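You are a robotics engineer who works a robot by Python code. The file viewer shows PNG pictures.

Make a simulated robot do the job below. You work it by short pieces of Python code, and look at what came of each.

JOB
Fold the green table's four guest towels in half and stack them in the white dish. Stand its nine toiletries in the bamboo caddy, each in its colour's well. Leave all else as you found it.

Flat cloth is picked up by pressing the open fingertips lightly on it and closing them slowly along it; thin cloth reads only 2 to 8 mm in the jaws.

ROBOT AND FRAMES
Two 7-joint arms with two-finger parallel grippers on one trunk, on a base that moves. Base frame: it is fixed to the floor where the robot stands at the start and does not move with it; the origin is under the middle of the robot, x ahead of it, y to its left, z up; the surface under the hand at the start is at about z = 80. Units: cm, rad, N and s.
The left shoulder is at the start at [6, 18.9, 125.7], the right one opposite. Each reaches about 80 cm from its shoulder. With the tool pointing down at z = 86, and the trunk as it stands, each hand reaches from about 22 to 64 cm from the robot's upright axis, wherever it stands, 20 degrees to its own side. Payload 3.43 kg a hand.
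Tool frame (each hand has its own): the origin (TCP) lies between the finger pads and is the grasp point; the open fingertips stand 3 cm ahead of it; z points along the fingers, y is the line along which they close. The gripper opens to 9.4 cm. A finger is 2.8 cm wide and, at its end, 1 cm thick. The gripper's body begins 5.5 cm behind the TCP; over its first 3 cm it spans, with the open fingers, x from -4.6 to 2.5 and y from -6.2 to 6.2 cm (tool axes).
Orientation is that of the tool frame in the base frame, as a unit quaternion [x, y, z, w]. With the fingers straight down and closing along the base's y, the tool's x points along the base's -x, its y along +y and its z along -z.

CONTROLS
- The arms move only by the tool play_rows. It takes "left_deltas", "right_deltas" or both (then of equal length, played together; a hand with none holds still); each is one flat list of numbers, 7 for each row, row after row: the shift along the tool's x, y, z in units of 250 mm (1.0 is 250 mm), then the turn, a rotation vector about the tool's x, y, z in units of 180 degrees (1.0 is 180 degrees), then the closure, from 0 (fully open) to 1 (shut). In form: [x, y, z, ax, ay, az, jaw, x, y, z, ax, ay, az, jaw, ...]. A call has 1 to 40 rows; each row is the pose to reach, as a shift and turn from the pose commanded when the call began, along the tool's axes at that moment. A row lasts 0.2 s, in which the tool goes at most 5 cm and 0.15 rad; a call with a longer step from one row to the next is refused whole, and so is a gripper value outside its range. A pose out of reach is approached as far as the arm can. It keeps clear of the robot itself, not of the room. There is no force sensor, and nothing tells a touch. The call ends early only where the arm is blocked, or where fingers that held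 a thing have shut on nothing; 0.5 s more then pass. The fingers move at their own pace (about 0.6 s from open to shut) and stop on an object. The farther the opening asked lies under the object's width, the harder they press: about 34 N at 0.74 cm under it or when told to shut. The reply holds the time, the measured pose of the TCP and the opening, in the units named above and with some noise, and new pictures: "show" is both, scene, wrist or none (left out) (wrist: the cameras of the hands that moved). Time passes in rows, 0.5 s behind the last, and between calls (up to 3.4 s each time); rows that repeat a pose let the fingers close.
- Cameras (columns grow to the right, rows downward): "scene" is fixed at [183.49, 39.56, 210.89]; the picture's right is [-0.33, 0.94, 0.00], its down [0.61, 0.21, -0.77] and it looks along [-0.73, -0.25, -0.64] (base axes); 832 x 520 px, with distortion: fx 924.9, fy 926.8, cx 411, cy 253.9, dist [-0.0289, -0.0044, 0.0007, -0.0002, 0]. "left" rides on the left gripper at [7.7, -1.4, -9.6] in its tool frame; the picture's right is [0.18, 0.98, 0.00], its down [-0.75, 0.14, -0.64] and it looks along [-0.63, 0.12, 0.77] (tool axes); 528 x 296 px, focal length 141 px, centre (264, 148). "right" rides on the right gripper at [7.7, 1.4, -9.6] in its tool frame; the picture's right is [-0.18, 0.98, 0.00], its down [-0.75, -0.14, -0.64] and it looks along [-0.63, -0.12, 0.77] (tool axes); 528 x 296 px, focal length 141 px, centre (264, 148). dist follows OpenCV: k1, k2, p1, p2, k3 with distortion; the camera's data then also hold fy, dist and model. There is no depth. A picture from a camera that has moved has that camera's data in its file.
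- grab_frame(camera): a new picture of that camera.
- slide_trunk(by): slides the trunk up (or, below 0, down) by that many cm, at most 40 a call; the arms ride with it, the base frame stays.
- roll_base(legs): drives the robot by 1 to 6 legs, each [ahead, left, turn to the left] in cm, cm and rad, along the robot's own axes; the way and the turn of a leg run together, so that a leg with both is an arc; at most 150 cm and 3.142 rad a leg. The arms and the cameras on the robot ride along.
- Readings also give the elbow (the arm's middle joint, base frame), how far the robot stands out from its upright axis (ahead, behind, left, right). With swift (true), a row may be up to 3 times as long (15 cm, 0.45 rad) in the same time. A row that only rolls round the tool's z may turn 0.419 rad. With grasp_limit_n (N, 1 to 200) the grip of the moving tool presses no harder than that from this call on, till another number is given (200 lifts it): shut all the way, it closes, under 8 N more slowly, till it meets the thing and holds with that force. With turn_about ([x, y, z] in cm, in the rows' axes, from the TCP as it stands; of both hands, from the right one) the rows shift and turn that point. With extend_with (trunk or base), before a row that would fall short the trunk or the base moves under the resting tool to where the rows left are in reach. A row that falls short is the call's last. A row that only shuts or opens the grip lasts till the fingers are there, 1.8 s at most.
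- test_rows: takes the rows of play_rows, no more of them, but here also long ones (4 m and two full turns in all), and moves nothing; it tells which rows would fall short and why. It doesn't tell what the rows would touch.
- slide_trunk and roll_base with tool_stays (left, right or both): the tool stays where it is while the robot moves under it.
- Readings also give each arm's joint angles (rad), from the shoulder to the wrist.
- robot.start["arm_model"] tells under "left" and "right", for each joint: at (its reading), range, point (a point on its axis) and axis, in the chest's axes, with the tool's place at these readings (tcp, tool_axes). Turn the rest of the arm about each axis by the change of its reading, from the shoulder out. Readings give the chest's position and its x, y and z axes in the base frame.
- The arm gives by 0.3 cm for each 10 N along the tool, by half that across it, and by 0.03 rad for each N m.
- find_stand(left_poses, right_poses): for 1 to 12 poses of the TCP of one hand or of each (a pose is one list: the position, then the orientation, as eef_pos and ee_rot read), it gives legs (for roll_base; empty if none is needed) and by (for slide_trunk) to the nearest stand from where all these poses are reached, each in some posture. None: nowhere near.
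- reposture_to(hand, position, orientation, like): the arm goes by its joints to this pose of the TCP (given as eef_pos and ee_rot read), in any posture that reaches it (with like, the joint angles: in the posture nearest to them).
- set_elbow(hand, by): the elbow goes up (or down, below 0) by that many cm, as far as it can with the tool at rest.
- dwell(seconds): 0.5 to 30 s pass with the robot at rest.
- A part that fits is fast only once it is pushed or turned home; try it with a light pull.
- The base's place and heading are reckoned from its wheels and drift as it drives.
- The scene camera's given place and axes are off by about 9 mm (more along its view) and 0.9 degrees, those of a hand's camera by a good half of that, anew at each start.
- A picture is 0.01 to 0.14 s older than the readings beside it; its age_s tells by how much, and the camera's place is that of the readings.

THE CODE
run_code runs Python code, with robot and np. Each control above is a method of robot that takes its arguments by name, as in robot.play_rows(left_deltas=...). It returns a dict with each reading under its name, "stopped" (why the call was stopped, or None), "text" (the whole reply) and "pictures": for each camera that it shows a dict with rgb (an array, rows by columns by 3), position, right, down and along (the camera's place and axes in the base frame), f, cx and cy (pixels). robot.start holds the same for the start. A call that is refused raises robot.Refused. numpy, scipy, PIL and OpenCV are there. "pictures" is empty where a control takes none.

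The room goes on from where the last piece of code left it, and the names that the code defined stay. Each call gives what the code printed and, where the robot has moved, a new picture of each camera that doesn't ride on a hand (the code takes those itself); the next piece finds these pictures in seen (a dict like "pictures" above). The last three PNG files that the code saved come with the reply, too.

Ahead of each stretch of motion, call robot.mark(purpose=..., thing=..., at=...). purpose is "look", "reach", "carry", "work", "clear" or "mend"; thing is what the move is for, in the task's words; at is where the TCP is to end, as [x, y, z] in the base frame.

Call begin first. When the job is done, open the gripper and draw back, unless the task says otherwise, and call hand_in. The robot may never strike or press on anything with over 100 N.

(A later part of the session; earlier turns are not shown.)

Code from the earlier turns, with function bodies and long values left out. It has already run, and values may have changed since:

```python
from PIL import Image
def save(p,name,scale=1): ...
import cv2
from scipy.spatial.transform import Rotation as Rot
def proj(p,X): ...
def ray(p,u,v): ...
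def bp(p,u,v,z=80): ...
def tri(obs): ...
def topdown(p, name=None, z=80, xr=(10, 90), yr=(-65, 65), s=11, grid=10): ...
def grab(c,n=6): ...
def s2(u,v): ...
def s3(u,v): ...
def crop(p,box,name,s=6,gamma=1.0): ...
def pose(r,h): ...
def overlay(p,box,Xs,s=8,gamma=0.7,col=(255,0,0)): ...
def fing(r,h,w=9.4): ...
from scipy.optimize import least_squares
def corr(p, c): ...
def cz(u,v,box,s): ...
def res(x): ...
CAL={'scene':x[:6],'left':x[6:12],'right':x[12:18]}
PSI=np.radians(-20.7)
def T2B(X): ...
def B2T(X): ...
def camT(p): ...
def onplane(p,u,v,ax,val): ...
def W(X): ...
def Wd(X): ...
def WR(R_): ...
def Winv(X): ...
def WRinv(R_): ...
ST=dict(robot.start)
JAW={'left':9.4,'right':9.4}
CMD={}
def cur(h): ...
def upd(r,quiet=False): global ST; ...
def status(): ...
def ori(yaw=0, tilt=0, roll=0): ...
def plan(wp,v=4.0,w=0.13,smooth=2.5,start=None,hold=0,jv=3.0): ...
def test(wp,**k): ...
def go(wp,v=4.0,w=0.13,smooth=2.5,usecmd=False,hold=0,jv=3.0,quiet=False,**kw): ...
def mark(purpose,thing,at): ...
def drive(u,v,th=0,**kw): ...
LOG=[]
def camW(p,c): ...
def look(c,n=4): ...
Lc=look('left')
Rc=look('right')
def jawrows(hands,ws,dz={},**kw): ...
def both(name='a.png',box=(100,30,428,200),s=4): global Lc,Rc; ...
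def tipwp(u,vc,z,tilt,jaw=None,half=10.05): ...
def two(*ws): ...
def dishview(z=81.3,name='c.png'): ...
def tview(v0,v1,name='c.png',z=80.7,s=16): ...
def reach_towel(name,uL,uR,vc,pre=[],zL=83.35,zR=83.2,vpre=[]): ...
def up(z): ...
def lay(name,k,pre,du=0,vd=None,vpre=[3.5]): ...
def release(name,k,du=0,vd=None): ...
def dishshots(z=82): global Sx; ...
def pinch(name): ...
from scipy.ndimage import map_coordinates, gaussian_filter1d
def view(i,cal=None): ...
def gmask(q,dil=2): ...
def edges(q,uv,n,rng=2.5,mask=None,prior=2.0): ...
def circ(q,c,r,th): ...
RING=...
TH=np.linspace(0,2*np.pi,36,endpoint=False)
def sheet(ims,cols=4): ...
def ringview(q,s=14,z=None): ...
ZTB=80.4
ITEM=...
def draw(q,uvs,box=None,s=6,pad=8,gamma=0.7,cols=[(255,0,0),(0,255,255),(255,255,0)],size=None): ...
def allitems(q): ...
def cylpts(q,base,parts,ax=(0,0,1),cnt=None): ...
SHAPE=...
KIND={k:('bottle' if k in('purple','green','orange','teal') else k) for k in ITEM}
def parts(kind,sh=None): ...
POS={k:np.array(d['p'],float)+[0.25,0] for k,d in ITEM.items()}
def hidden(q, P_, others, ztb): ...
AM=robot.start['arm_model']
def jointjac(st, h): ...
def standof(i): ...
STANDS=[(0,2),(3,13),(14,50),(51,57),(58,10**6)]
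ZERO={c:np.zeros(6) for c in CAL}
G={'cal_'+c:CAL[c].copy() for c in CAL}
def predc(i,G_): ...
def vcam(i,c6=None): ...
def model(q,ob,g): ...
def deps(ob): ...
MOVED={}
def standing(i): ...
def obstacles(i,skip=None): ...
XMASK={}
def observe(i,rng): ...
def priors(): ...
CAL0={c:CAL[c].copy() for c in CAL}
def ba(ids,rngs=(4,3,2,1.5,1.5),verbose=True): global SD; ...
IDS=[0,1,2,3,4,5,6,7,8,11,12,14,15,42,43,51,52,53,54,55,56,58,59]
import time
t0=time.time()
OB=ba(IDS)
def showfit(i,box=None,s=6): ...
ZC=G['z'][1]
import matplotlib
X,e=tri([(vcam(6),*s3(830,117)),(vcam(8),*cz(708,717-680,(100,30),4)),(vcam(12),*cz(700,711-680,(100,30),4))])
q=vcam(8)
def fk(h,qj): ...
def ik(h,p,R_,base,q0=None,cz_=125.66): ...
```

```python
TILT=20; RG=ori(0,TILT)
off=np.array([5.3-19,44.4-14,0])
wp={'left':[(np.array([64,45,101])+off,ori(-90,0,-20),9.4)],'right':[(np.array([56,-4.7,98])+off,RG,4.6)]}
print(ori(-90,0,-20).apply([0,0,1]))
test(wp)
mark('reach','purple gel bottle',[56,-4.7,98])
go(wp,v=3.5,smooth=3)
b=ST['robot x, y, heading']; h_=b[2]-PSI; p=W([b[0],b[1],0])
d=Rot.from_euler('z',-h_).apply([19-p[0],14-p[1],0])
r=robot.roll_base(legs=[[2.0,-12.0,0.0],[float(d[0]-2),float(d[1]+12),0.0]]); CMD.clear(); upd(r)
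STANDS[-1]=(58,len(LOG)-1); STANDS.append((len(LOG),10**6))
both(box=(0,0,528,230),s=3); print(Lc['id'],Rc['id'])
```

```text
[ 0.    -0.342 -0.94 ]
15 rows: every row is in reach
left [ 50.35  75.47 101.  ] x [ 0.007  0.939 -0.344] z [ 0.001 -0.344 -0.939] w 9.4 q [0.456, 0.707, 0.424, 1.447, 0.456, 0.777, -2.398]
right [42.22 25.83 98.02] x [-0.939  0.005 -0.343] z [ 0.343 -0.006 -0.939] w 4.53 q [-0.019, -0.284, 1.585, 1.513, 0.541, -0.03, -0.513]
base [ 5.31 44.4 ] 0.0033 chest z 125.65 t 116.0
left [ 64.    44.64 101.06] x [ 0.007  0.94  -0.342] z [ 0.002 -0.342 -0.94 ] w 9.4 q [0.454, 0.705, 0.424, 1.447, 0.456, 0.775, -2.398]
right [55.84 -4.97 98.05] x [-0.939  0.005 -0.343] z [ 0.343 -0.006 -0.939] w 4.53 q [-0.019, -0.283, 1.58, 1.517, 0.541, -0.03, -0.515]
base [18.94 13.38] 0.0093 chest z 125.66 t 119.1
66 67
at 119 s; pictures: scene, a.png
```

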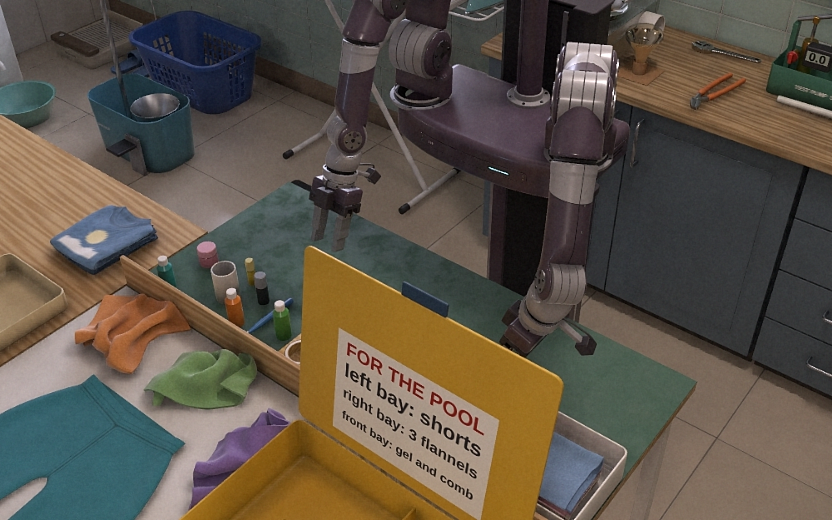

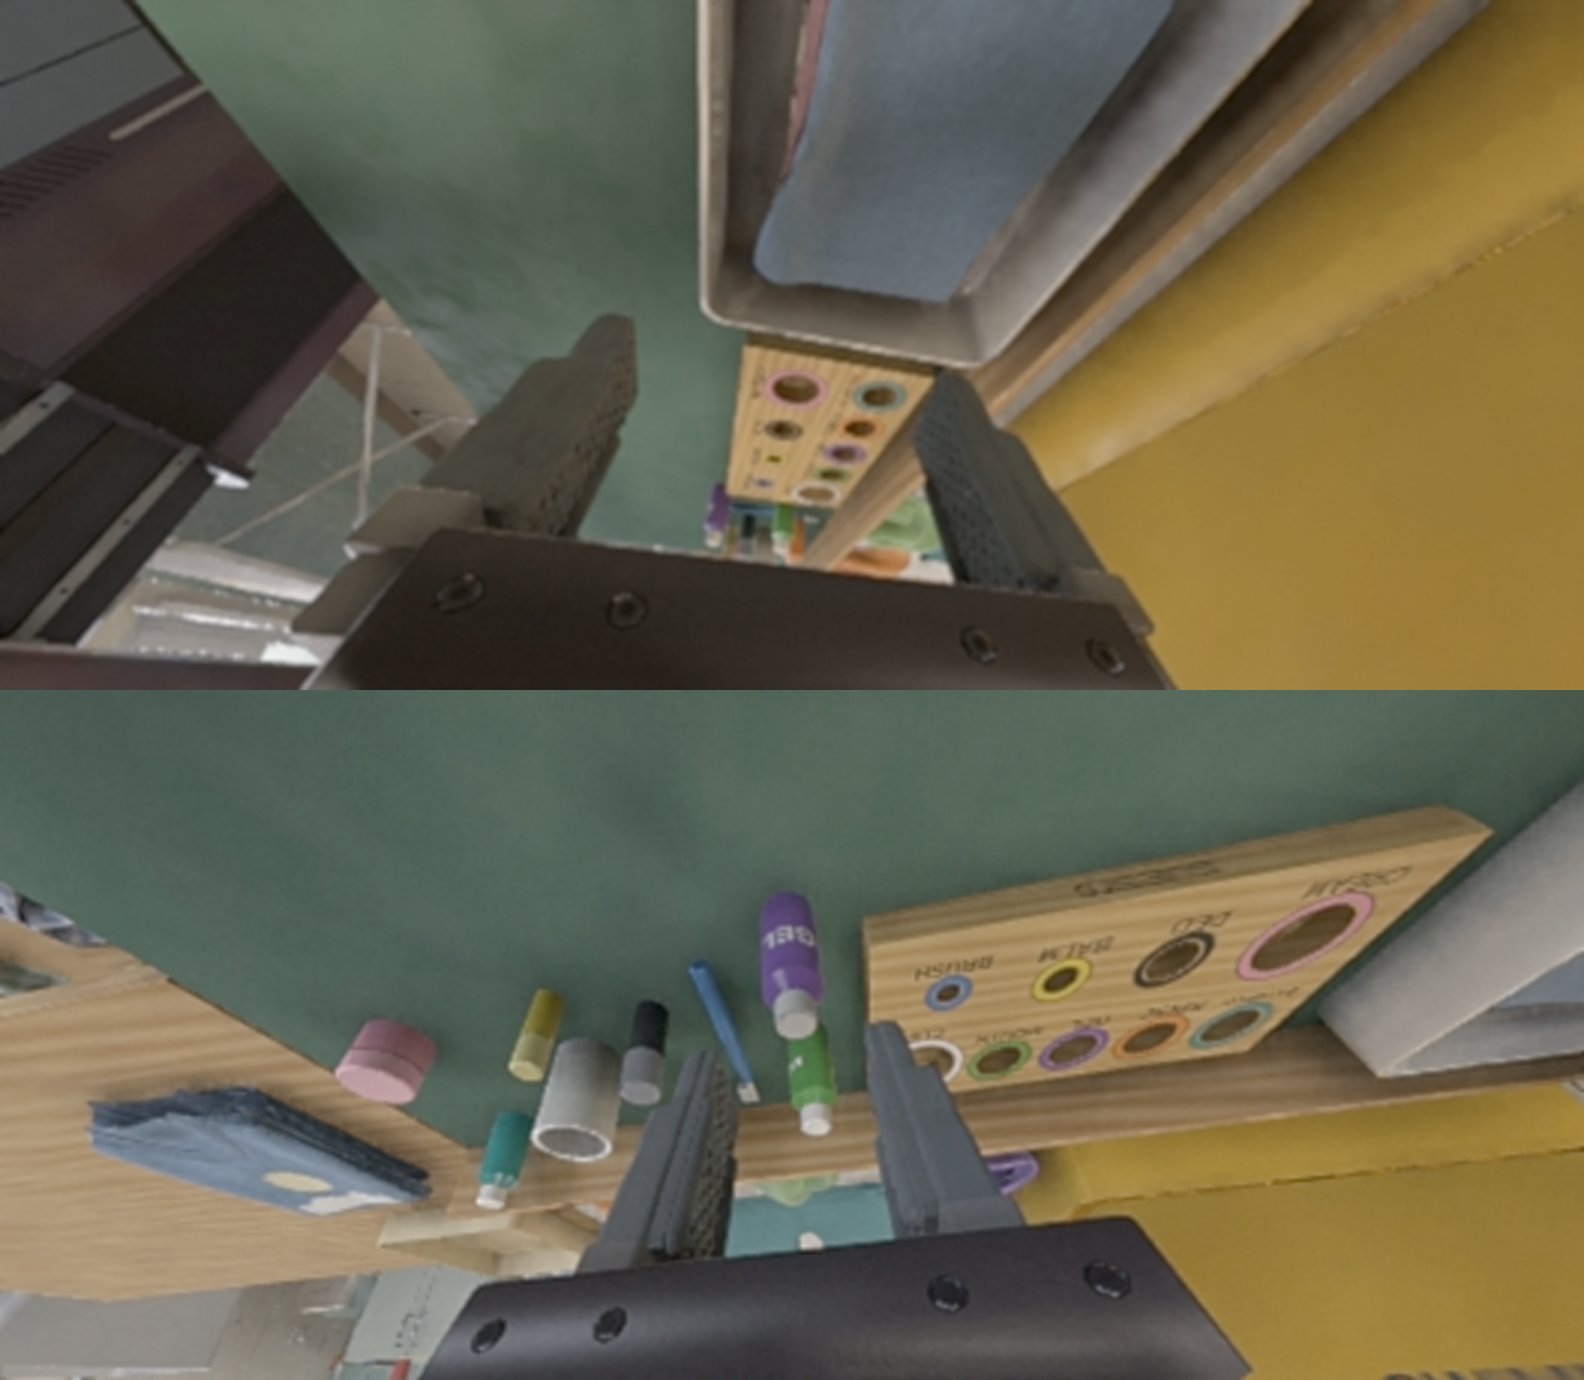

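```python
from scipy.ndimage import spline_filter
SPL={}
def edges(q,uv,n,rng=2.5,mask=None,prior=2.0):
    if q['id'] not in SPL: SPL[q['id']]=[spline_filter(q['rgb'][...,c].astype(float),3,mode='nearest') for c in range(3)]
    sp=SPL[q['id']]; s=np.arange(-rng-1.5,rng+1.51,0.25); t=np.stack([-n[:,1],n[:,0]],1); prof=0
    for dt in(-0.7,0,0.7):
        X=np.clip(uv[:,None,:]+s[None,:,None]*n[:,None,:]+dt*t[:,None,:],-50,1000)
        prof=prof+np.stack([map_coordinates(sp[c],[X[...,1],X[...,0]],order=3,mode='nearest',prefilter=False) for c in range(3)],-1)/3
    g=gaussian_filter1d(prof,1.5,axis=1,order=1)*4
    lum=g.mean(-1,keepdims=True); G_=np.sqrt((lum[...,0]**2)+4*((g-lum)**2).mean(-1))
    sc=G_*np.exp(-0.5*(s/prior)**2)*(np.abs(s)<=rng)
    ismax=np.zeros_like(G_,bool); ismax[:,1:-1]=(G_[:,1:-1]>=G_[:,:-2])&(G_[:,1:-1]>=G_[:,2:])
    k=np.argmax(sc*ismax,1); k=np.clip(k,1,len(s)-2); i=np.arange(len(k))
    a,b,c=G_[i,k-1],G_[i,k],G_[i,k+1]; off=s[k]+0.25*0.5*(a-c)/np.minimum(a-2*b+c,-1e-6)
    H,Wd_=sp[0].shape; ok=(uv[:,0]>3)&(uv[:,0]<Wd_-4)&(uv[:,1]>3)&(uv[:,1]<H-4)&(b>2.5)&(np.abs(off)<=rng)
    if mask is not None: ok&=~mask[np.clip(uv[:,1].round().astype(int),0,H-1),np.clip(uv[:,0].round().astype(int),0,Wd_-1)]
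    return off,b,ok
G['ring_pink']=np.array([66.33,25.1,2.88]); G['ring_teal']=np.array([73.78,26.05,2.4])
for k,r_ in dict(white=2.72,green=1.7,purple=1.7,orange=1.7,teal=1.7,blue=0.76,yellow=1.0,black=1.3,pink=2.17).items(): G['hole_'+k]=np.array([r_])
def model(q,ob,g):
    t,k=ob
    if t in('ring','hole'):
        r_=g['ring_'+k]; rr=r_[2] if t=='ring' else g['hole_'+k][0]; c=np.array([r_[0],r_[1],g['z'][1]]); uv,n=circ(q,c,rr,TH)
        return uv,n,c+rr*np.stack([np.cos(TH),np.sin(TH),0*TH],1)
    uv,n,tag,P_=cylpts(q,[*g['pos_'+k],g['z'][0]],parts(KIND[k],g['sh_'+KIND[k]])); return uv,n,P_
def deps(ob): return ['ring_'+ob[1],'z'] if ob[0]=='ring' else ['ring_'+ob[1],'hole_'+ob[1],'z'] if ob[0]=='hole' else ['pos_'+ob[1],'sh_'+KIND[ob[1]],'z']
def filled(k,i): return k in MOVED and len(MOVED[k])>1 and i>=MOVED[k][1]
def observe(i,rng,items=True):
    q=vcam(i); m=gmask(view(i)); out=[]
    if i in XMASK: m=m|XMASK[i]
    obs=[('item',k) for k in standing(i) if items]
    if q['c']!='scene': obs+=[('ring',k) for k in RING]+[('hole',k) for k in RING if not filled(k,i)]
    for ob in obs:
        if q['c']=='scene' and ob[1]=='purple': continue
        uv,n,P_=model(q,ob,G); D=np.linalg.norm(P_.mean(0)-q['position'])
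        if q['c']!='scene' and D>(48 if ob[0]=='item' else 45): continue
        if np.all((uv[:,0]<0)|(uv[:,0]>q['rgb'].shape[1])|(uv[:,1]<0)|(uv[:,1]>q['rgb'].shape[0])): continue
        wt=1
        if ob[0]!='item':
            other=model(q,('hole' if ob[0]=='ring' else 'ring',ob[1]),G)[0]; sep=np.abs(np.sum((other-uv)*n,1))
            wt=np.clip((sep-1.5)/2,0.15,1)*(0.6 if ob in[('ring','yellow'),('ring','orange'),('ring','pink'),('hole','black')] else 1)
        off,b,ok=edges(q,uv,n,rng if ob[0]=='item' else min(rng,2.0),m,prior=rng*0.7)
        ok&=~hidden(q,P_,obstacles(i,ob[1] if ob[0]=='item' else None),G['z'][0])
        if ok.sum()>=6: out.append((ob,uv+off[:,None]*n,n,ok,np.minimum(b/12,1)*wt))
    return out
def priors():
    pr={'cal_scene':(CAL0['scene'],[.6]*3+[.01]*3),'z':([80.42,83.3],[0.1,1])}
    for h in('left','right'): pr['cal_'+h]=(CAL0[h],[.15]*3+[.006]*3); pr['dq_'+h]=(np.zeros(7),[.004]*7)
    for k in G:
        if k.startswith('st'): pr[k]=(np.zeros(3),[.6,.6,.006])
        if k.startswith(('ring','pos','sh','hole')): pr[k]=(G[k].copy(),[0.5]*len(G[k]))
    return pr
G['st5']=G['st4'].copy()
IDS+=[66,67]
G['v67']=predc(67,G)[0]
q=vcam(67); Image.fromarray(draw(q,[np.vstack([model(q,('item',k),G)[0] for k in POS]+[model(q,('ring',k),G)[0] for k in RING])],(100,50,470,185),4)).save('a.png')
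```

```text
at 119 s; pictures: a.png
```

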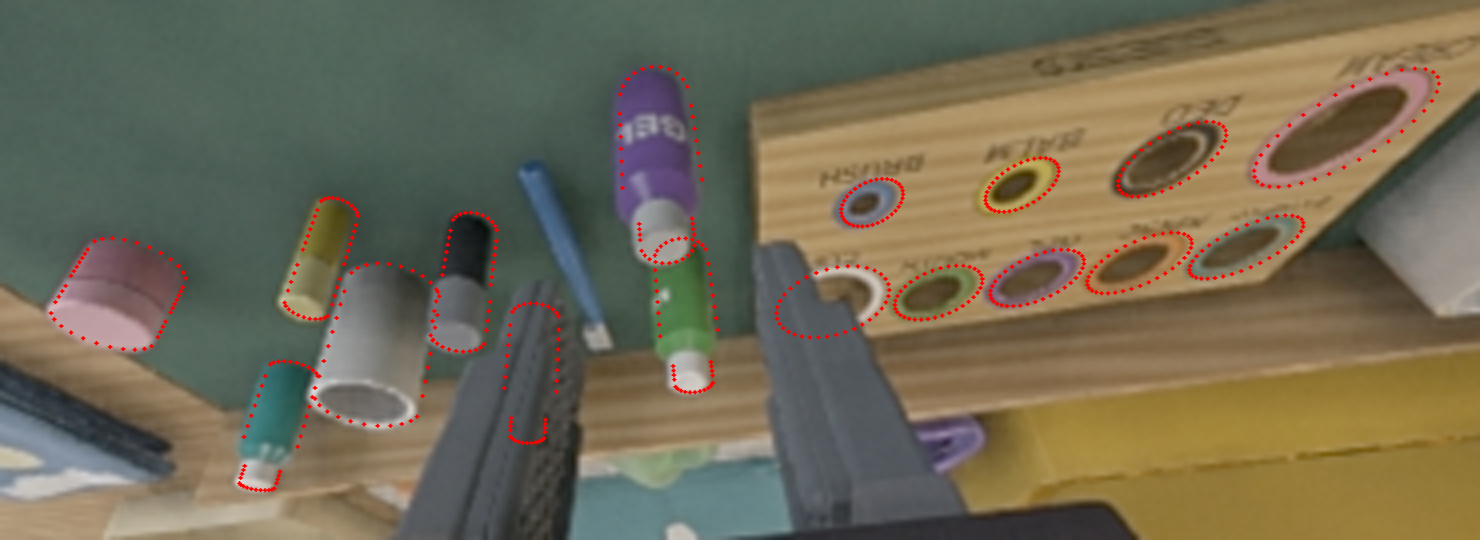

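```python
t0=time.time()
OB=ba(IDS,(3,2,1.5,1.5)); print(time.time()-t0)
def report():
    for k in G:
        if k[0]!='v': print(k,G[k],SD[k])
report()
def toolcam(i):
    q=corr(view(i,ZERO),G['cal_'+LOG[i]['c']]); o=dict(q); Ri=q['R'].inv()
    o['position']=Ri.apply(q['position']-q['t'])
    for k in('right','down','along'): o[k]=Ri.apply(q[k])
    return o
def fingerview(i,x=1.4):
    q=toolcam(i); s=60; ys=np.arange(-6,6,1/s); zs=np.arange(4,-5,-1/s); Y,Z=np.meshgrid(ys,zs)
    uv=proj(q,np.stack([np.full_like(Y,x),Y,Z],-1)).astype(np.float32); im=cv2.remap(q['rgb'],uv[...,0],uv[...,1],cv2.INTER_CUBIC); im=((im/255)**0.6*255).astype(np.uint8); ov=im.copy()
    for y in range(-6,6): cv2.line(ov,((y+6)*s,0),((y+6)*s,2000),(255,255,0),1); cv2.putText(ov,str(y),((y+6)*s+2,12),0,.45,(255,0,0),1)
    for z in range(4,-5,-1): cv2.line(ov,(0,(4-z)*s),(2000,(4-z)*s),(255,255,0),1); cv2.putText(ov,str(z),(2,(4-z)*s-2),0,.45,(255,0,0),1)
    print(i,q['w']); return cv2.addWeighted(im,.6,ov,.4,0)
Image.fromarray(sheet([fingerview(i) for i in (67,8,54,12)],2)).save('a.png')
```

```text
3 7267 0.176
2 7277 0.149
1.5 7285 0.144
1.5 7284 0.143
6.762042284011841
cal_scene [-0.039 -0.136 -0.207  0.012  0.001  0.025] [0.429 0.432 0.42  0.003 0.003 0.003]
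cal_left [ 0.231 -0.164  0.912  0.001  0.001 -0.007] [0.062 0.088 0.087 0.002 0.003 0.004]
cal_right [-0.137  0.032  0.572 -0.001  0.005 -0.002] [0.076 0.088 0.092 0.001 0.003 0.003]
dq_left [ 0.002  0.003  0.001 -0.001 -0.003 -0.002  0.   ] [0.002 0.003 0.003 0.003 0.002 0.003 0.003]
dq_right [-0.    -0.001  0.001  0.004 -0.001  0.002 -0.   ] [0.002 0.003 0.003 0.003 0.003 0.003 0.004]
z [80.33  83.112] [0.081 0.086]
ring_white [73.334  3.436  3.274] [0.101 0.097 0.012]
ring_green [73.854  9.613  2.406] [0.101 0.097 0.011]
ring_purple [73.875 15.085  2.389] [0.104 0.099 0.012]
ring_orange [73.902 20.569  2.449] [0.108 0.102 0.022]
ring_teal [73.957 26.059  2.392] [0.114 0.105 0.019]
ring_blue [65.862  4.651  1.432] [0.092 0.089 0.008]
ring_yellow [66.386 11.632  1.543] [0.095 0.09  0.016]
ring_black [66.413 18.108  1.99 ] [0.098 0.092 0.011]
ring_pink [66.436 25.102  2.731] [0.107 0.101 0.036]
pos_purple [60.41  -4.757] [0.09  0.084]
pos_green [70.304 -4.961] [0.098 0.093]
pos_orange [ 73.646 -15.267] [0.108 0.1  ]
pos_teal [ 75.429 -34.538] [0.129 0.115]
pos_black [ 65.547 -15.703] [0.101 0.091]
pos_yellow [ 62.871 -21.884] [0.104 0.093]
pos_white [ 69.221 -22.668] [0.11  0.099]
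pos_pink [ 63.891 -34.857] [0.122 0.105]
sh_bottle [1.57  0.997 8.732] [0.008 0.009 0.023]
sh_black [1.187 1.252 7.225] [0.008 0.013 0.029]
sh_yellow [0.899 0.91  6.304] [0.009 0.011 0.026]
sh_white [2.608 2.45  7.857] [0.011 0.5   0.025]
sh_pink [2.1   2.072 4.251] [0.013 0.016 0.027]
st1 [0.026 0.386 0.006] [0.105 0.153 0.002]
st2 [-0.105  0.124  0.003] [0.15  0.188 0.003]
st3 [-0.09   0.226  0.006] [0.103 0.147 0.002]
st4 [-0.253  0.123  0.003] [0.162 0.203 0.003]
hole_white [2.736] [0.011]
hole_green [1.661] [0.01]
hole_purple [1.649] [0.012]
hole_orange [1.676] [0.013]
hole_teal [1.597] [0.019]
hole_blue [0.736] [0.007]
hole_yellow [0.997] [0.01]
hole_black [1.263] [0.019]
hole_pink [2.173] [0.022]
st5 [-0.233  0.54   0.001] [0.129 0.158 0.003]
67 4.53
8 4.94
54 4.95
12 0.66
at 119 s; pictures: a.png
```

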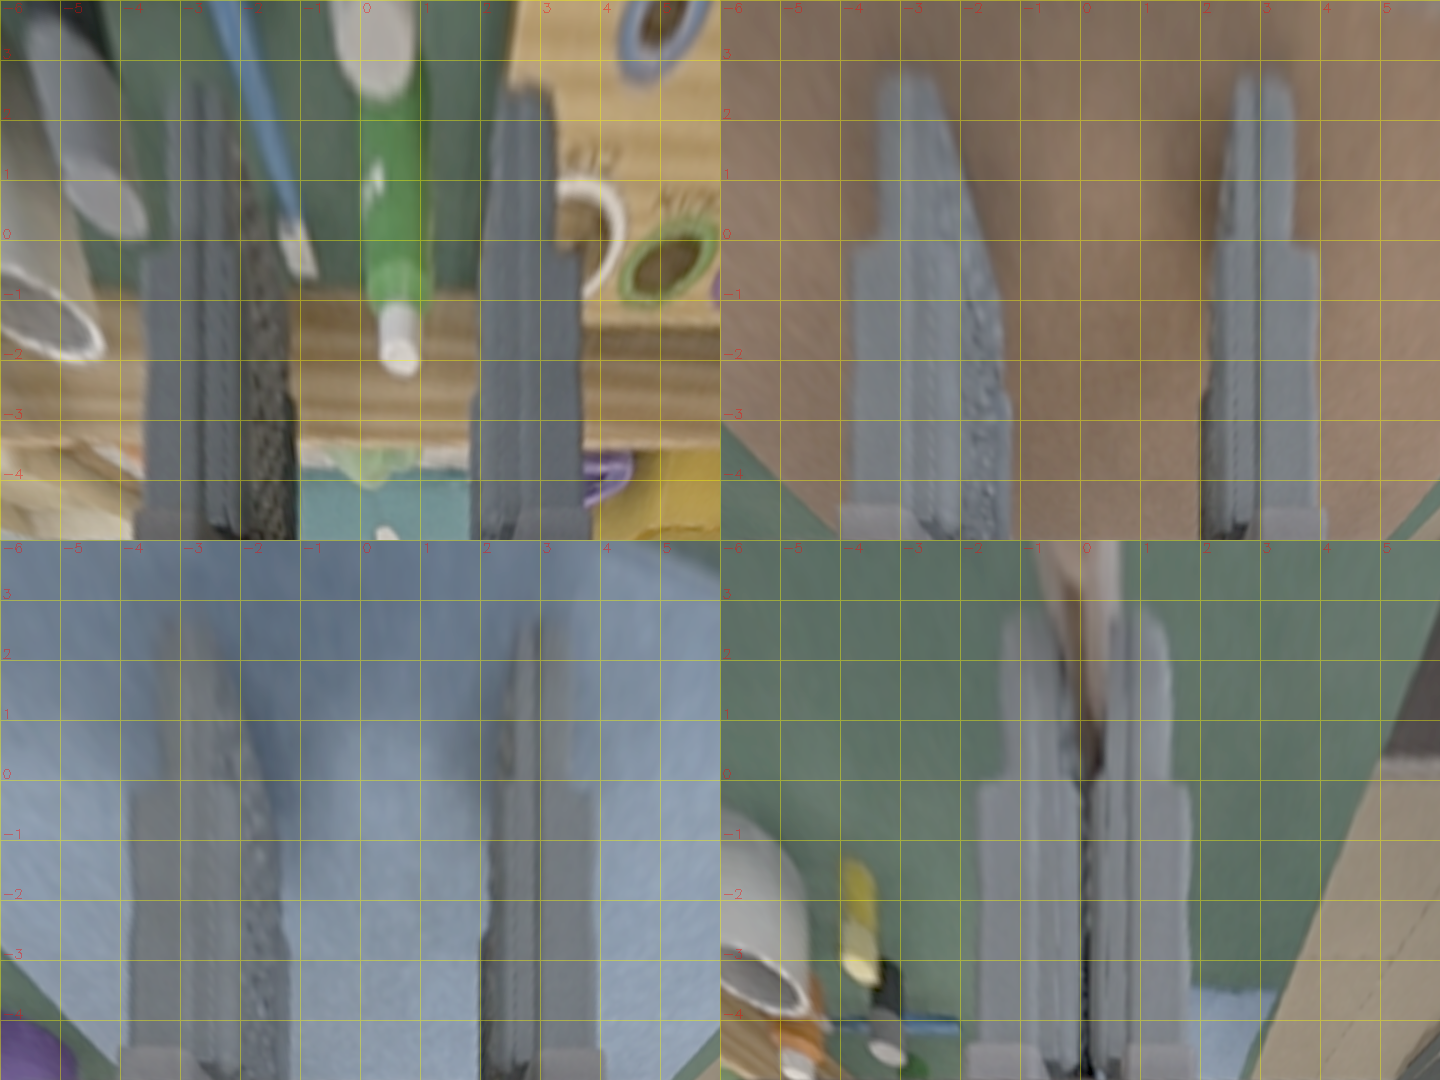

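```python
def frame(q): return Rot.from_matrix(np.stack([q['right'],q['down'],q['along']],1))
def corrD(i):
    a=corr(view(i,ZERO),G['cal_'+LOG[i]['c']]); b=vcam(i); Rd=frame(b)*frame(a).inv(); return Rd,b['position']-Rd.apply(a['position'])
def told(p,R_,i):
    Rd,td=corrD(i); return Rd.inv().apply(np.array(p,float)-td),Rd.inv()*R_
def truepose(i):
    Rd,td=corrD(i); q=view(i,ZERO); return Rd.apply(q['t'])+td,Rd*q['R']
def fitview(i,rngs=(3,2,1.5,1.5),items=True,sig=(0.12,0.003)):
    pc=predc(i,G)[0]; G['v%d'%i]=pc.copy(); q0=view(i,ZERO)
    for rng in rngs:
        ob=observe(i,rng,items)
        def f(c6):
            q=corr(q0,c6); r=[(np.sum((model(q,o,G)[0]-pt)*n,1)*wt/0.7)[ok] for o,pt,n,ok,wt in ob]
            r=np.concatenate(r) if r else np.zeros(0); r=np.sign(r)*np.sqrt(2*(0.35*rng)**2*(np.sqrt(1+(r/(0.35*rng))**2)-1))
            return np.r_[r,(c6-pc)/np.repeat(sig,3)]
        G['v%d'%i]=least_squares(f,G['v%d'%i],x_scale=[.1]*3+[.003]*3,diff_step=None).x
    OB[i]=ob; return G['v%d'%i]-pc
def tippose(u,v,z,R_): return np.array([u,v,z])-R_.apply([0,0,3])
def grasp_pose(k,ztip,R_=None):
    R_=R_ or RG; zt=G['z'][0]; u,v=G['pos_'+k]; ax=R_.apply([0,0,1]); s=1.1/-ax[2]
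    return tippose(u+ax[0]*s,v+ax[1]*s,ztip,R_)
NAME=dict(purple='purple gel bottle',green='green mouthwash bottle',orange='orange rinse bottle',teal='teal shampoo bottle',black='black deodorant',yellow='yellow lip balm',white='white cup',pink='pink cream jar',blue='blue toothbrush')
def shot(n=6):
    i=look('right',n)['id']; return i
def reach_item(k,ztip,wopen,ref,via=(),vvia=(),zover=None):
    p=grasp_pose(k,ztip); H=SHAPE[KIND[k]][2]+G['z'][0]; dz=(zover or H+1.5)-ztip
    pts=list(via)+[p+[-0.15*dz,0,dz],p+[0,0,1.0],p]
    mark('reach',NAME[k],p)
    go({'right':[(*told(a,RG,ref),wopen) for a in pts]},v=list(vvia)+[4,2.5,1.0],smooth=2.5)
    i=shot(); print('view',i,fitview(i)); t,R_=truepose(i)
    print('item in tool',R_.inv().apply([*G['pos_'+k],ztip+1.1]-t))
    Image.fromarray(showfit(i,(120,20,420,200),5)).save('a.png'); return i
iG=reach_item('purple',84.5,4.5,67)
```

```text
left [ 64.    44.67 101.02] x [ 0.007  0.94  -0.342] z [ 0.002 -0.342 -0.94 ] w 9.4 q [0.456, 0.71, 0.412, 1.457, 0.456, 0.773, -2.4]
right [60.32 -5.4  87.49] x [-0.939  0.005 -0.343] z [ 0.343 -0.006 -0.939] w 4.53 q [0.0, 0.377, 1.456, 1.141, 0.044, -0.185, -0.035]
base [18.93 13.39] 0.0093 chest z 125.58 t 120.8
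view 68 [-0.034 -0.105 -0.031  0.001  0.     0.   ]
item in tool [0.013 0.049 1.848]
at 121 s; pictures: scene, a.png
```

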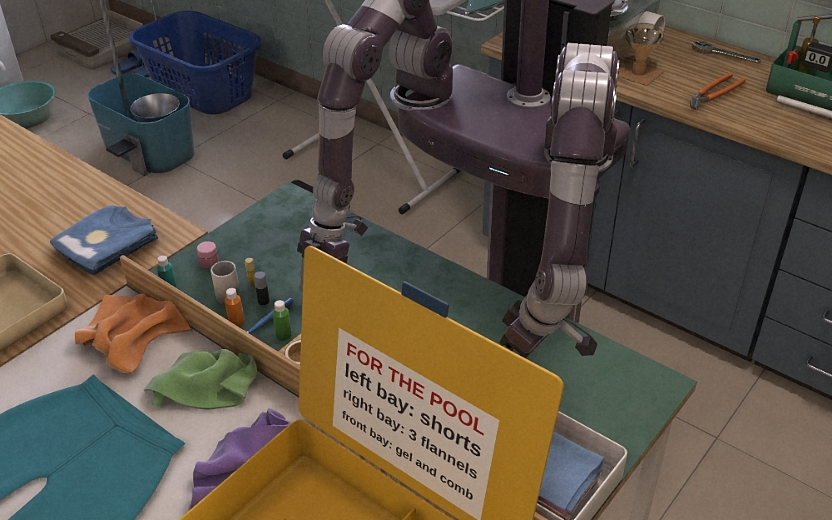

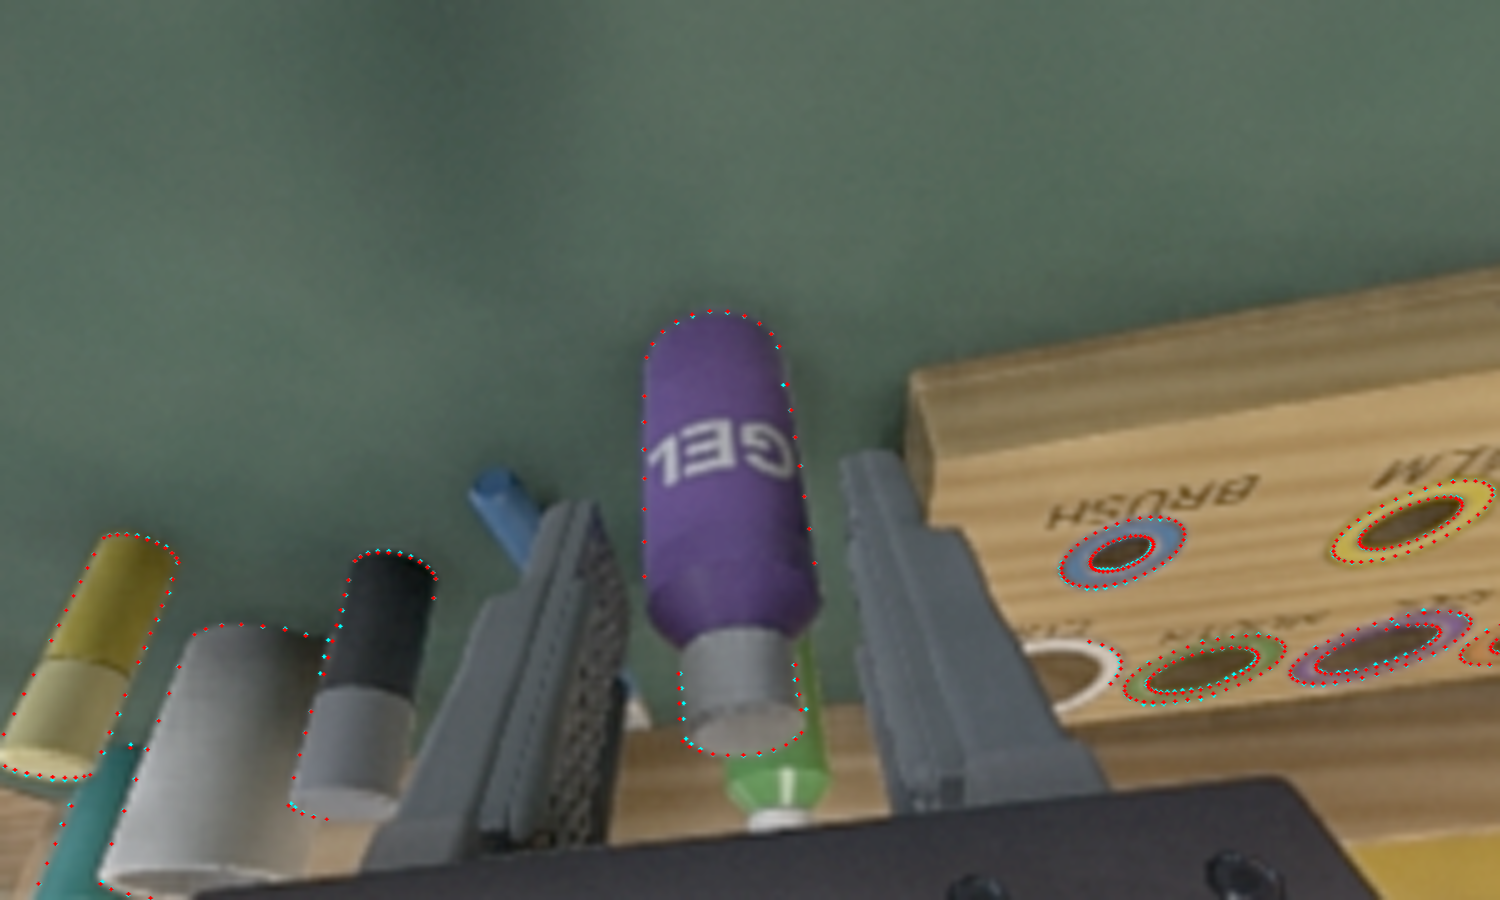

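```python
IDS.append(iG); OB.update(ba(IDS,(1.5,1.5),False)); print(G['z'],G['ring_purple'],G['sh_bottle'],G['cal_right'])
HELD={}
def grip(k,iG,force=12):
    mark('reach',NAME[k],cur('right')[0])
    MOVED[k]=(len(LOG),)
    r=robot.play_rows(right_deltas=[0,0,0,0,0,0,1.0],grasp_limit_n=force); JAW['right']=0; upd(r,True); print('width',r['right_gripper_width'])
    q=vcam(iG); F=frame(q)
    HELD.update(k=k,b=F.inv().apply([*G['pos_'+k],G['z'][0]]-q['position']),a=F.inv().apply([0,0,1.]),iG=iG)
    HELD['b0']=HELD['b'].copy(); HELD['a0']=HELD['a'].copy()
def heldworld(q,b=None,a=None):
    F=frame(q); return q['position']+F.apply(HELD['b'] if b is None else b),F.apply(HELD['a'] if a is None else a)
def heldmask(q):
    b,a=heldworld(q); r0,r1,H=SHAPE[KIND[HELD['k']]]; m=np.zeros(q['rgb'].shape[:2],np.uint8)
    e1=np.cross(a,[0,1,0]);e1/=np.linalg.norm(e1);e2=np.cross(a,e1)
    P_=np.vstack([b+a*z+max(r0,r1)*(np.cos(TH)[:,None]*e1+np.sin(TH)[:,None]*e2) for z in(0,H)])
    cv2.fillConvexPoly(m,cv2.convexHull(proj(q,P_).round().astype(np.int32)),1); return cv2.dilate(m,np.ones((5,5),np.uint8))>0
def fitheld(i,rngs=(3,2,1.5),sz=0.05,quiet=False):
    # the held thing, in the camera's frame: shift (u, v, z) of its base and lean (u, v) against how it stood when gripped
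    q=vcam(i); F=frame(q); b0,a0=heldworld(q,HELD['b0'],HELD['a0']); pa=parts(KIND[HELD['k']]); m=gmask(view(i),1); x=HELD.get('x',np.zeros(5)).copy()
    mk=lambda x: cylpts(q,b0+x[:3],pa,a0+[x[3],x[4],0])
    for rng in rngs:
        uv,n,tag,P_=mk(x); off,bb,ok=edges(q,uv,n,rng,m,prior=rng*0.7); pt=uv+off[:,None]*n; wt=np.minimum(bb/12,1)
        def f(x):
            r=(np.sum((mk(x)[0]-pt)*n,1)*wt/0.4)[ok]; r=np.sign(r)*np.sqrt(2*(0.5*rng)**2*(np.sqrt(1+(r/(0.5*rng))**2)-1))
            return np.r_[r,x/[.3,.3,sz,.03,.03]]
        x=least_squares(f,x).x
    uv2=mk(x)[0]; rr=np.sum((uv2-pt)*n,1)
    if not quiet: print('held shift/lean',x,'n',{t:(int((ok&(tag==t)).sum()),round(float(np.median(rr[ok&(tag==t)])),2)) for t in set(tag) if (ok&(tag==t)).any()})
    a=a0+[x[3],x[4],0]; HELD.update(x=x,b=F.inv().apply(b0+x[:3]-q['position']),a=F.inv().apply(a/np.linalg.norm(a)))
    return uv2[ok],pt[ok]
def tcp_for(i,base_target):
    # true tool position that puts the held thing's base at the target, with the tool as in view i
    t,R_=truepose(i); b,a=heldworld(vcam(i)); return np.array(base_target)+RG.apply(R_.inv().apply(b-t))
def hover_look(k,name='a.png'):
    i=shot(8); G['v%d'%i]=predc(i,G)[0]; XMASK[i]=heldmask(vcam(i))
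    print('view',i,fitview(i)); XMASK[i]=heldmask(vcam(i)); A,B=fitheld(i)
    q=vcam(i); b,a=heldworld(q); e=b-[*G['ring_'+k][:2],G['z'][1]]; print('base - well',e,'axis',a)
    Ms=[model(q,ob,G)[0][ok] for ob,pt,n,ok,wt in OB[i]]; Ps=[pt[ok] for ob,pt,n,ok,wt in OB[i]]
    c=proj(q,b).round().astype(int)
    Image.fromarray(draw(q,[np.vstack(Ps+[B]),np.vstack(Ms+[A])],(c[0]-90,max(c[1]-50,0),c[0]+90,c[1]+85),8,cols=[(0,255,255),(255,0,0)])).save(name)
    return i,e
HELD.clear(); grip('purple',iG)
i=shot(); fitview(i); A,B=fitheld(i)
Image.fromarray(draw(vcam(i),[B,A],(200,60,330,190),8,cols=[(0,255,255),(255,0,0)])).save('b.png')
iC=i
```

```text
[80.335 83.124] [73.871 15.076  2.388] [1.569 0.995 8.739] [-0.138  0.011  0.549 -0.001  0.004 -0.002]
width 3.12
held shift/lean [ 0.02  -0.027 -0.06   0.014 -0.001] n {np.str_('t1'): (11, 0.11), np.str_('s0'): (7, -0.06), np.str_('b0'): (11, 0.0), np.str_('s1'): (8, 0.32)}
at 122 s; pictures: scene, b.png
```

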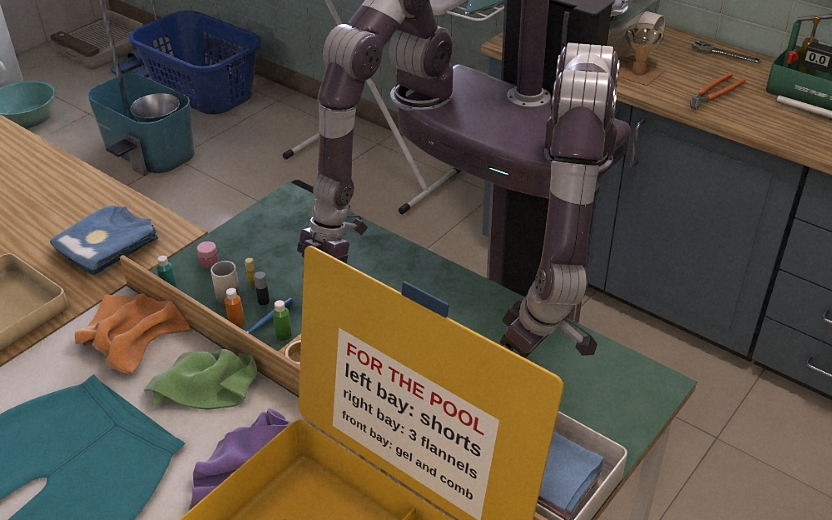

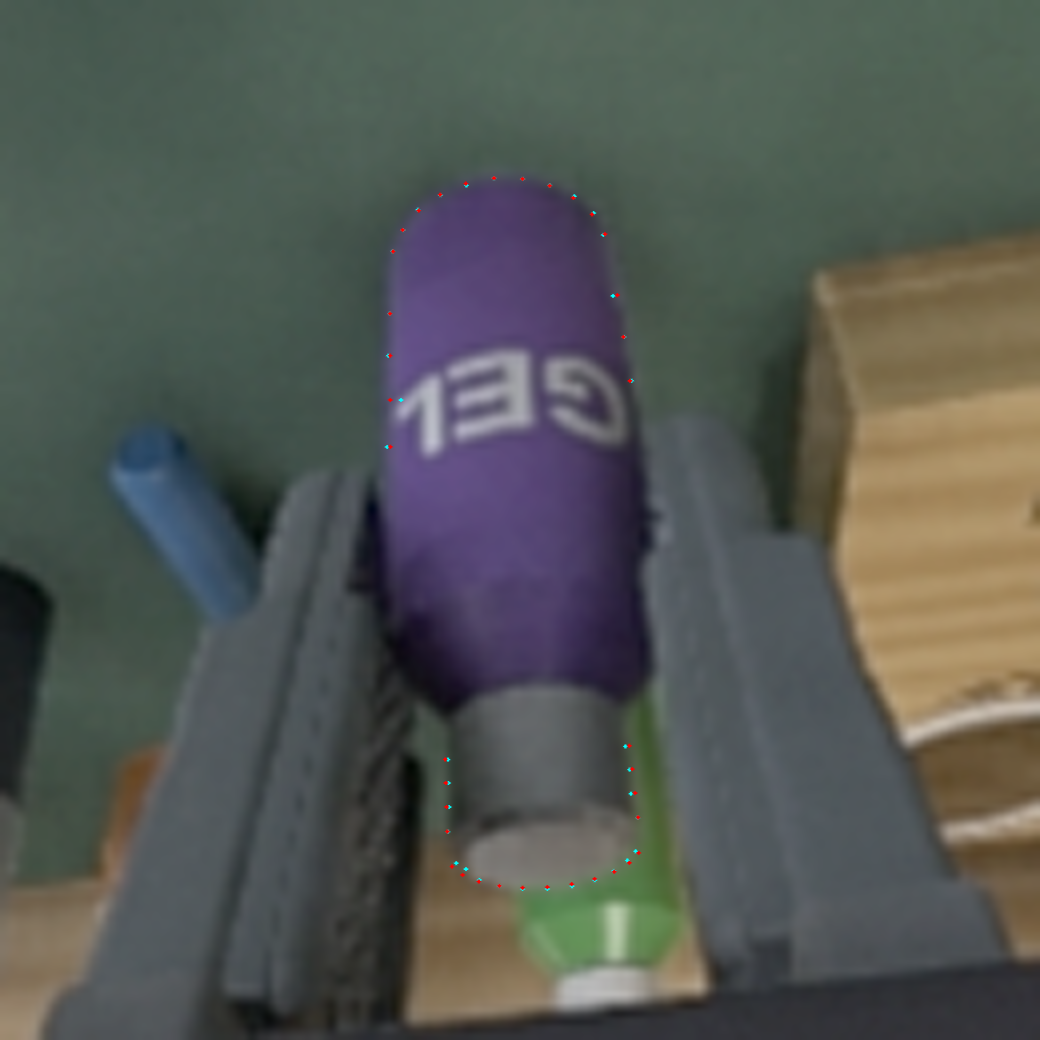

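```python
def carry(k,ref,zb,via=(),gap=0.8,refw=None):
    t,R_=truepose(ref); b,a=heldworld(vcam(ref)); w_=np.array([*G['ring_'+k][:2],G['z'][1]])
    tp=lambda B_: np.array(B_)-RG.apply(R_.inv().apply(b-t))
    pts=[[b[0],b[1],b[2]+1.0],[b[0],b[1],zb]]+[[*a_,zb] for a_ in via]+[[w_[0],w_[1],zb],w_+[0,0,gap+1.0],w_+[0,0,gap]]
    mark('carry',NAME[k],tp(w_+[0,0,-2.3]))
    refs=[ref,ref]+[refw or ref]*(len(pts)-2)
    go({'right':[(*told(tp(B_),RG,r_),None) for B_,r_ in zip(pts,refs)]},v=[1.5,3]+[4]*len(via)+[4,2.5,0.8],smooth=2.5)
    return hover_look(k)
HELD['x']=np.array([0,-0.027,0,0,0]);
iH,e=carry('purple',iC,87.0)
```

```text
left [ 64.    44.74 101.01] x [ 0.007  0.94  -0.342] z [ 0.002 -0.342 -0.94 ] w 9.4 q [0.456, 0.707, 0.414, 1.461, 0.457, 0.771, -2.4]
right [73.87 14.43 91.08] x [-0.94   0.006 -0.341] z [ 0.341 -0.005 -0.94 ] w 3.12 q [-0.44, 1.33, -0.213, 1.569, 2.313, -0.206, -1.899]
base [18.93 13.39] 0.0093 chest z 125.61 t 126.0
view 70 [-0.024 -0.194 -0.113 -0.002 -0.001  0.001]
held shift/lean [-0.064 -0.015 -0.009  0.033 -0.002] n {np.str_('t1'): (11, -0.06), np.str_('s0'): (8, -0.07), np.str_('b0'): (11, 0.01), np.str_('s1'): (8, 0.19)}
base - well [-0.052 -0.028  0.742] axis [ 0.031 -0.004  1.   ]
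at 126 s; pictures: scene, a.png
```

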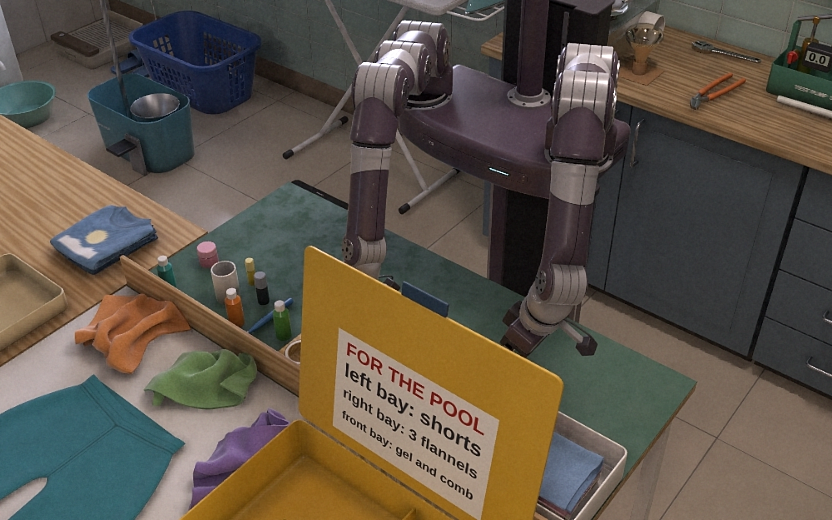

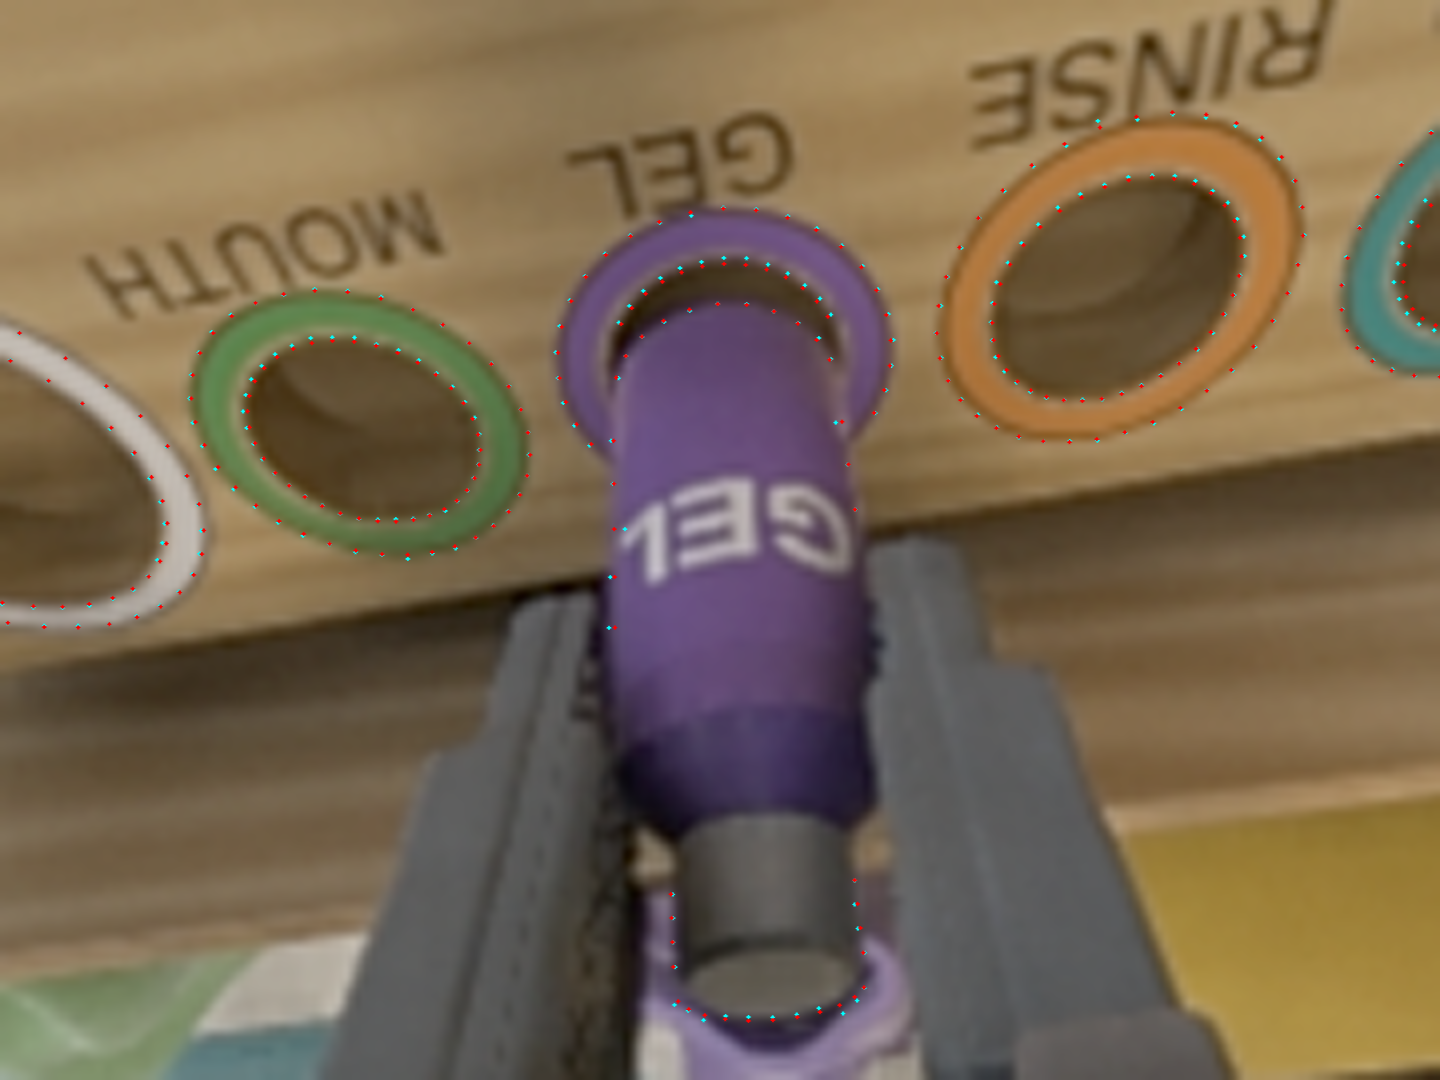

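```python
def slip(i,j,box):
    a=cv2.cvtColor(LOG[i]['raw']['rgb'],cv2.COLOR_RGB2GRAY).astype(np.float32); b=cv2.cvtColor(LOG[j]['raw']['rgb'],cv2.COLOR_RGB2GRAY).astype(np.float32)
    M=np.array([[1,0,box[0]],[0,1,box[1]]],np.float32)
    try: cc,M=cv2.findTransformECC(a[box[1]:box[3],box[0]:box[2]],b,M,cv2.MOTION_TRANSLATION,(3,100,1e-5),None,1)
    except Exception as ex: return None
    return round(cc,3),(M[:,2]-box[:2]).round(2)
print('text',slip(69,70,(252,100,276,120)),'cap',slip(69,70,(258,140,277,167)),'screw',slip(69,70,(305,192,326,211)))
print('open->shut text',slip(68,69,(252,100,276,120)))
Image.fromarray(np.hstack([crop(view(j),(230,70,305,185),None,8,0.6) for j in (69,70)])).save('a.png')
IDS.append(70); OB.update(ba(IDS,(1.5,1.5,1.5),False)); report()
```

```text
text (0.975, array([ 0.07, -0.04])) cap (0.924, array([0.6 , 0.28])) screw (0.946, array([ 0.04, -0.09]))
open->shut text (0.994, array([-0.25, -0.11]))
cal_scene [-0.073 -0.098 -0.315  0.012  0.001  0.026] [0.424 0.428 0.41  0.003 0.003 0.003]
cal_left [ 0.24  -0.148  0.915  0.001  0.001 -0.006] [0.061 0.087 0.087 0.002 0.003 0.004]
cal_right [-0.139 -0.019  0.496 -0.001  0.004 -0.001] [0.071 0.079 0.086 0.001 0.003 0.003]
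dq_left [ 0.003  0.003  0.    -0.001 -0.003 -0.001  0.   ] [0.002 0.003 0.003 0.003 0.002 0.003 0.003]
dq_right [-0.002  0.     0.     0.004 -0.001  0.002  0.   ] [0.002 0.002 0.003 0.003 0.003 0.001 0.003]
z [80.325 83.148] [0.079 0.08 ]
ring_white [73.331  3.433  3.274] [0.093 0.095 0.01 ]
ring_green [73.852  9.61   2.409] [0.095 0.095 0.009]
ring_purple [73.873 15.085  2.392] [0.098 0.096 0.01 ]
ring_orange [73.898 20.568  2.44 ] [0.103 0.098 0.016]
ring_teal [73.929 26.072  2.404] [0.109 0.102 0.012]
ring_blue [65.866  4.652  1.44 ] [0.088 0.087 0.006]
ring_yellow [66.401 11.637  1.555] [0.091 0.088 0.013]
ring_black [66.434 18.116  2.001] [0.095 0.09  0.009]
ring_pink [66.461 25.112  2.749] [0.104 0.097 0.027]
pos_purple [60.446 -4.751] [0.087 0.083]
pos_green [70.342 -4.961] [0.092 0.092]
pos_orange [ 73.678 -15.277] [0.101 0.099]
pos_teal [ 75.447 -34.563] [0.122 0.113]
pos_black [ 65.572 -15.708] [0.096 0.09 ]
pos_yellow [ 62.892 -21.893] [0.1   0.092]
pos_white [ 69.241 -22.68 ] [0.105 0.098]
pos_pink [ 63.903 -34.872] [0.116 0.103]
sh_bottle [1.575 0.997 8.74 ] [0.007 0.007 0.02 ]
sh_black [1.189 1.255 7.227] [0.008 0.012 0.028]
sh_yellow [0.902 0.911 6.32 ] [0.009 0.01  0.023]
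sh_white [2.61  2.45  7.868] [0.011 0.5   0.023]
sh_pink [2.1   2.078 4.256] [0.011 0.014 0.024]
st1 [0.003 0.42  0.006] [0.104 0.146 0.002]
st2 [-0.158  0.134  0.004] [0.145 0.177 0.002]
st3 [-0.088  0.248  0.006] [0.101 0.142 0.002]
st4 [-0.309  0.124  0.004] [0.158 0.193 0.003]
hole_white [2.733] [0.01]
hole_green [1.665] [0.009]
hole_purple [1.653] [0.011]
hole_orange [1.684] [0.01]
hole_teal [1.659] [0.014]
hole_blue [0.744] [0.006]
hole_yellow [1.007] [0.007]
hole_black [1.282] [0.017]
hole_pink [2.181] [0.019]
st5 [-0.253  0.471  0.002] [0.119 0.144 0.002]
at 126 s; pictures: a.png
```

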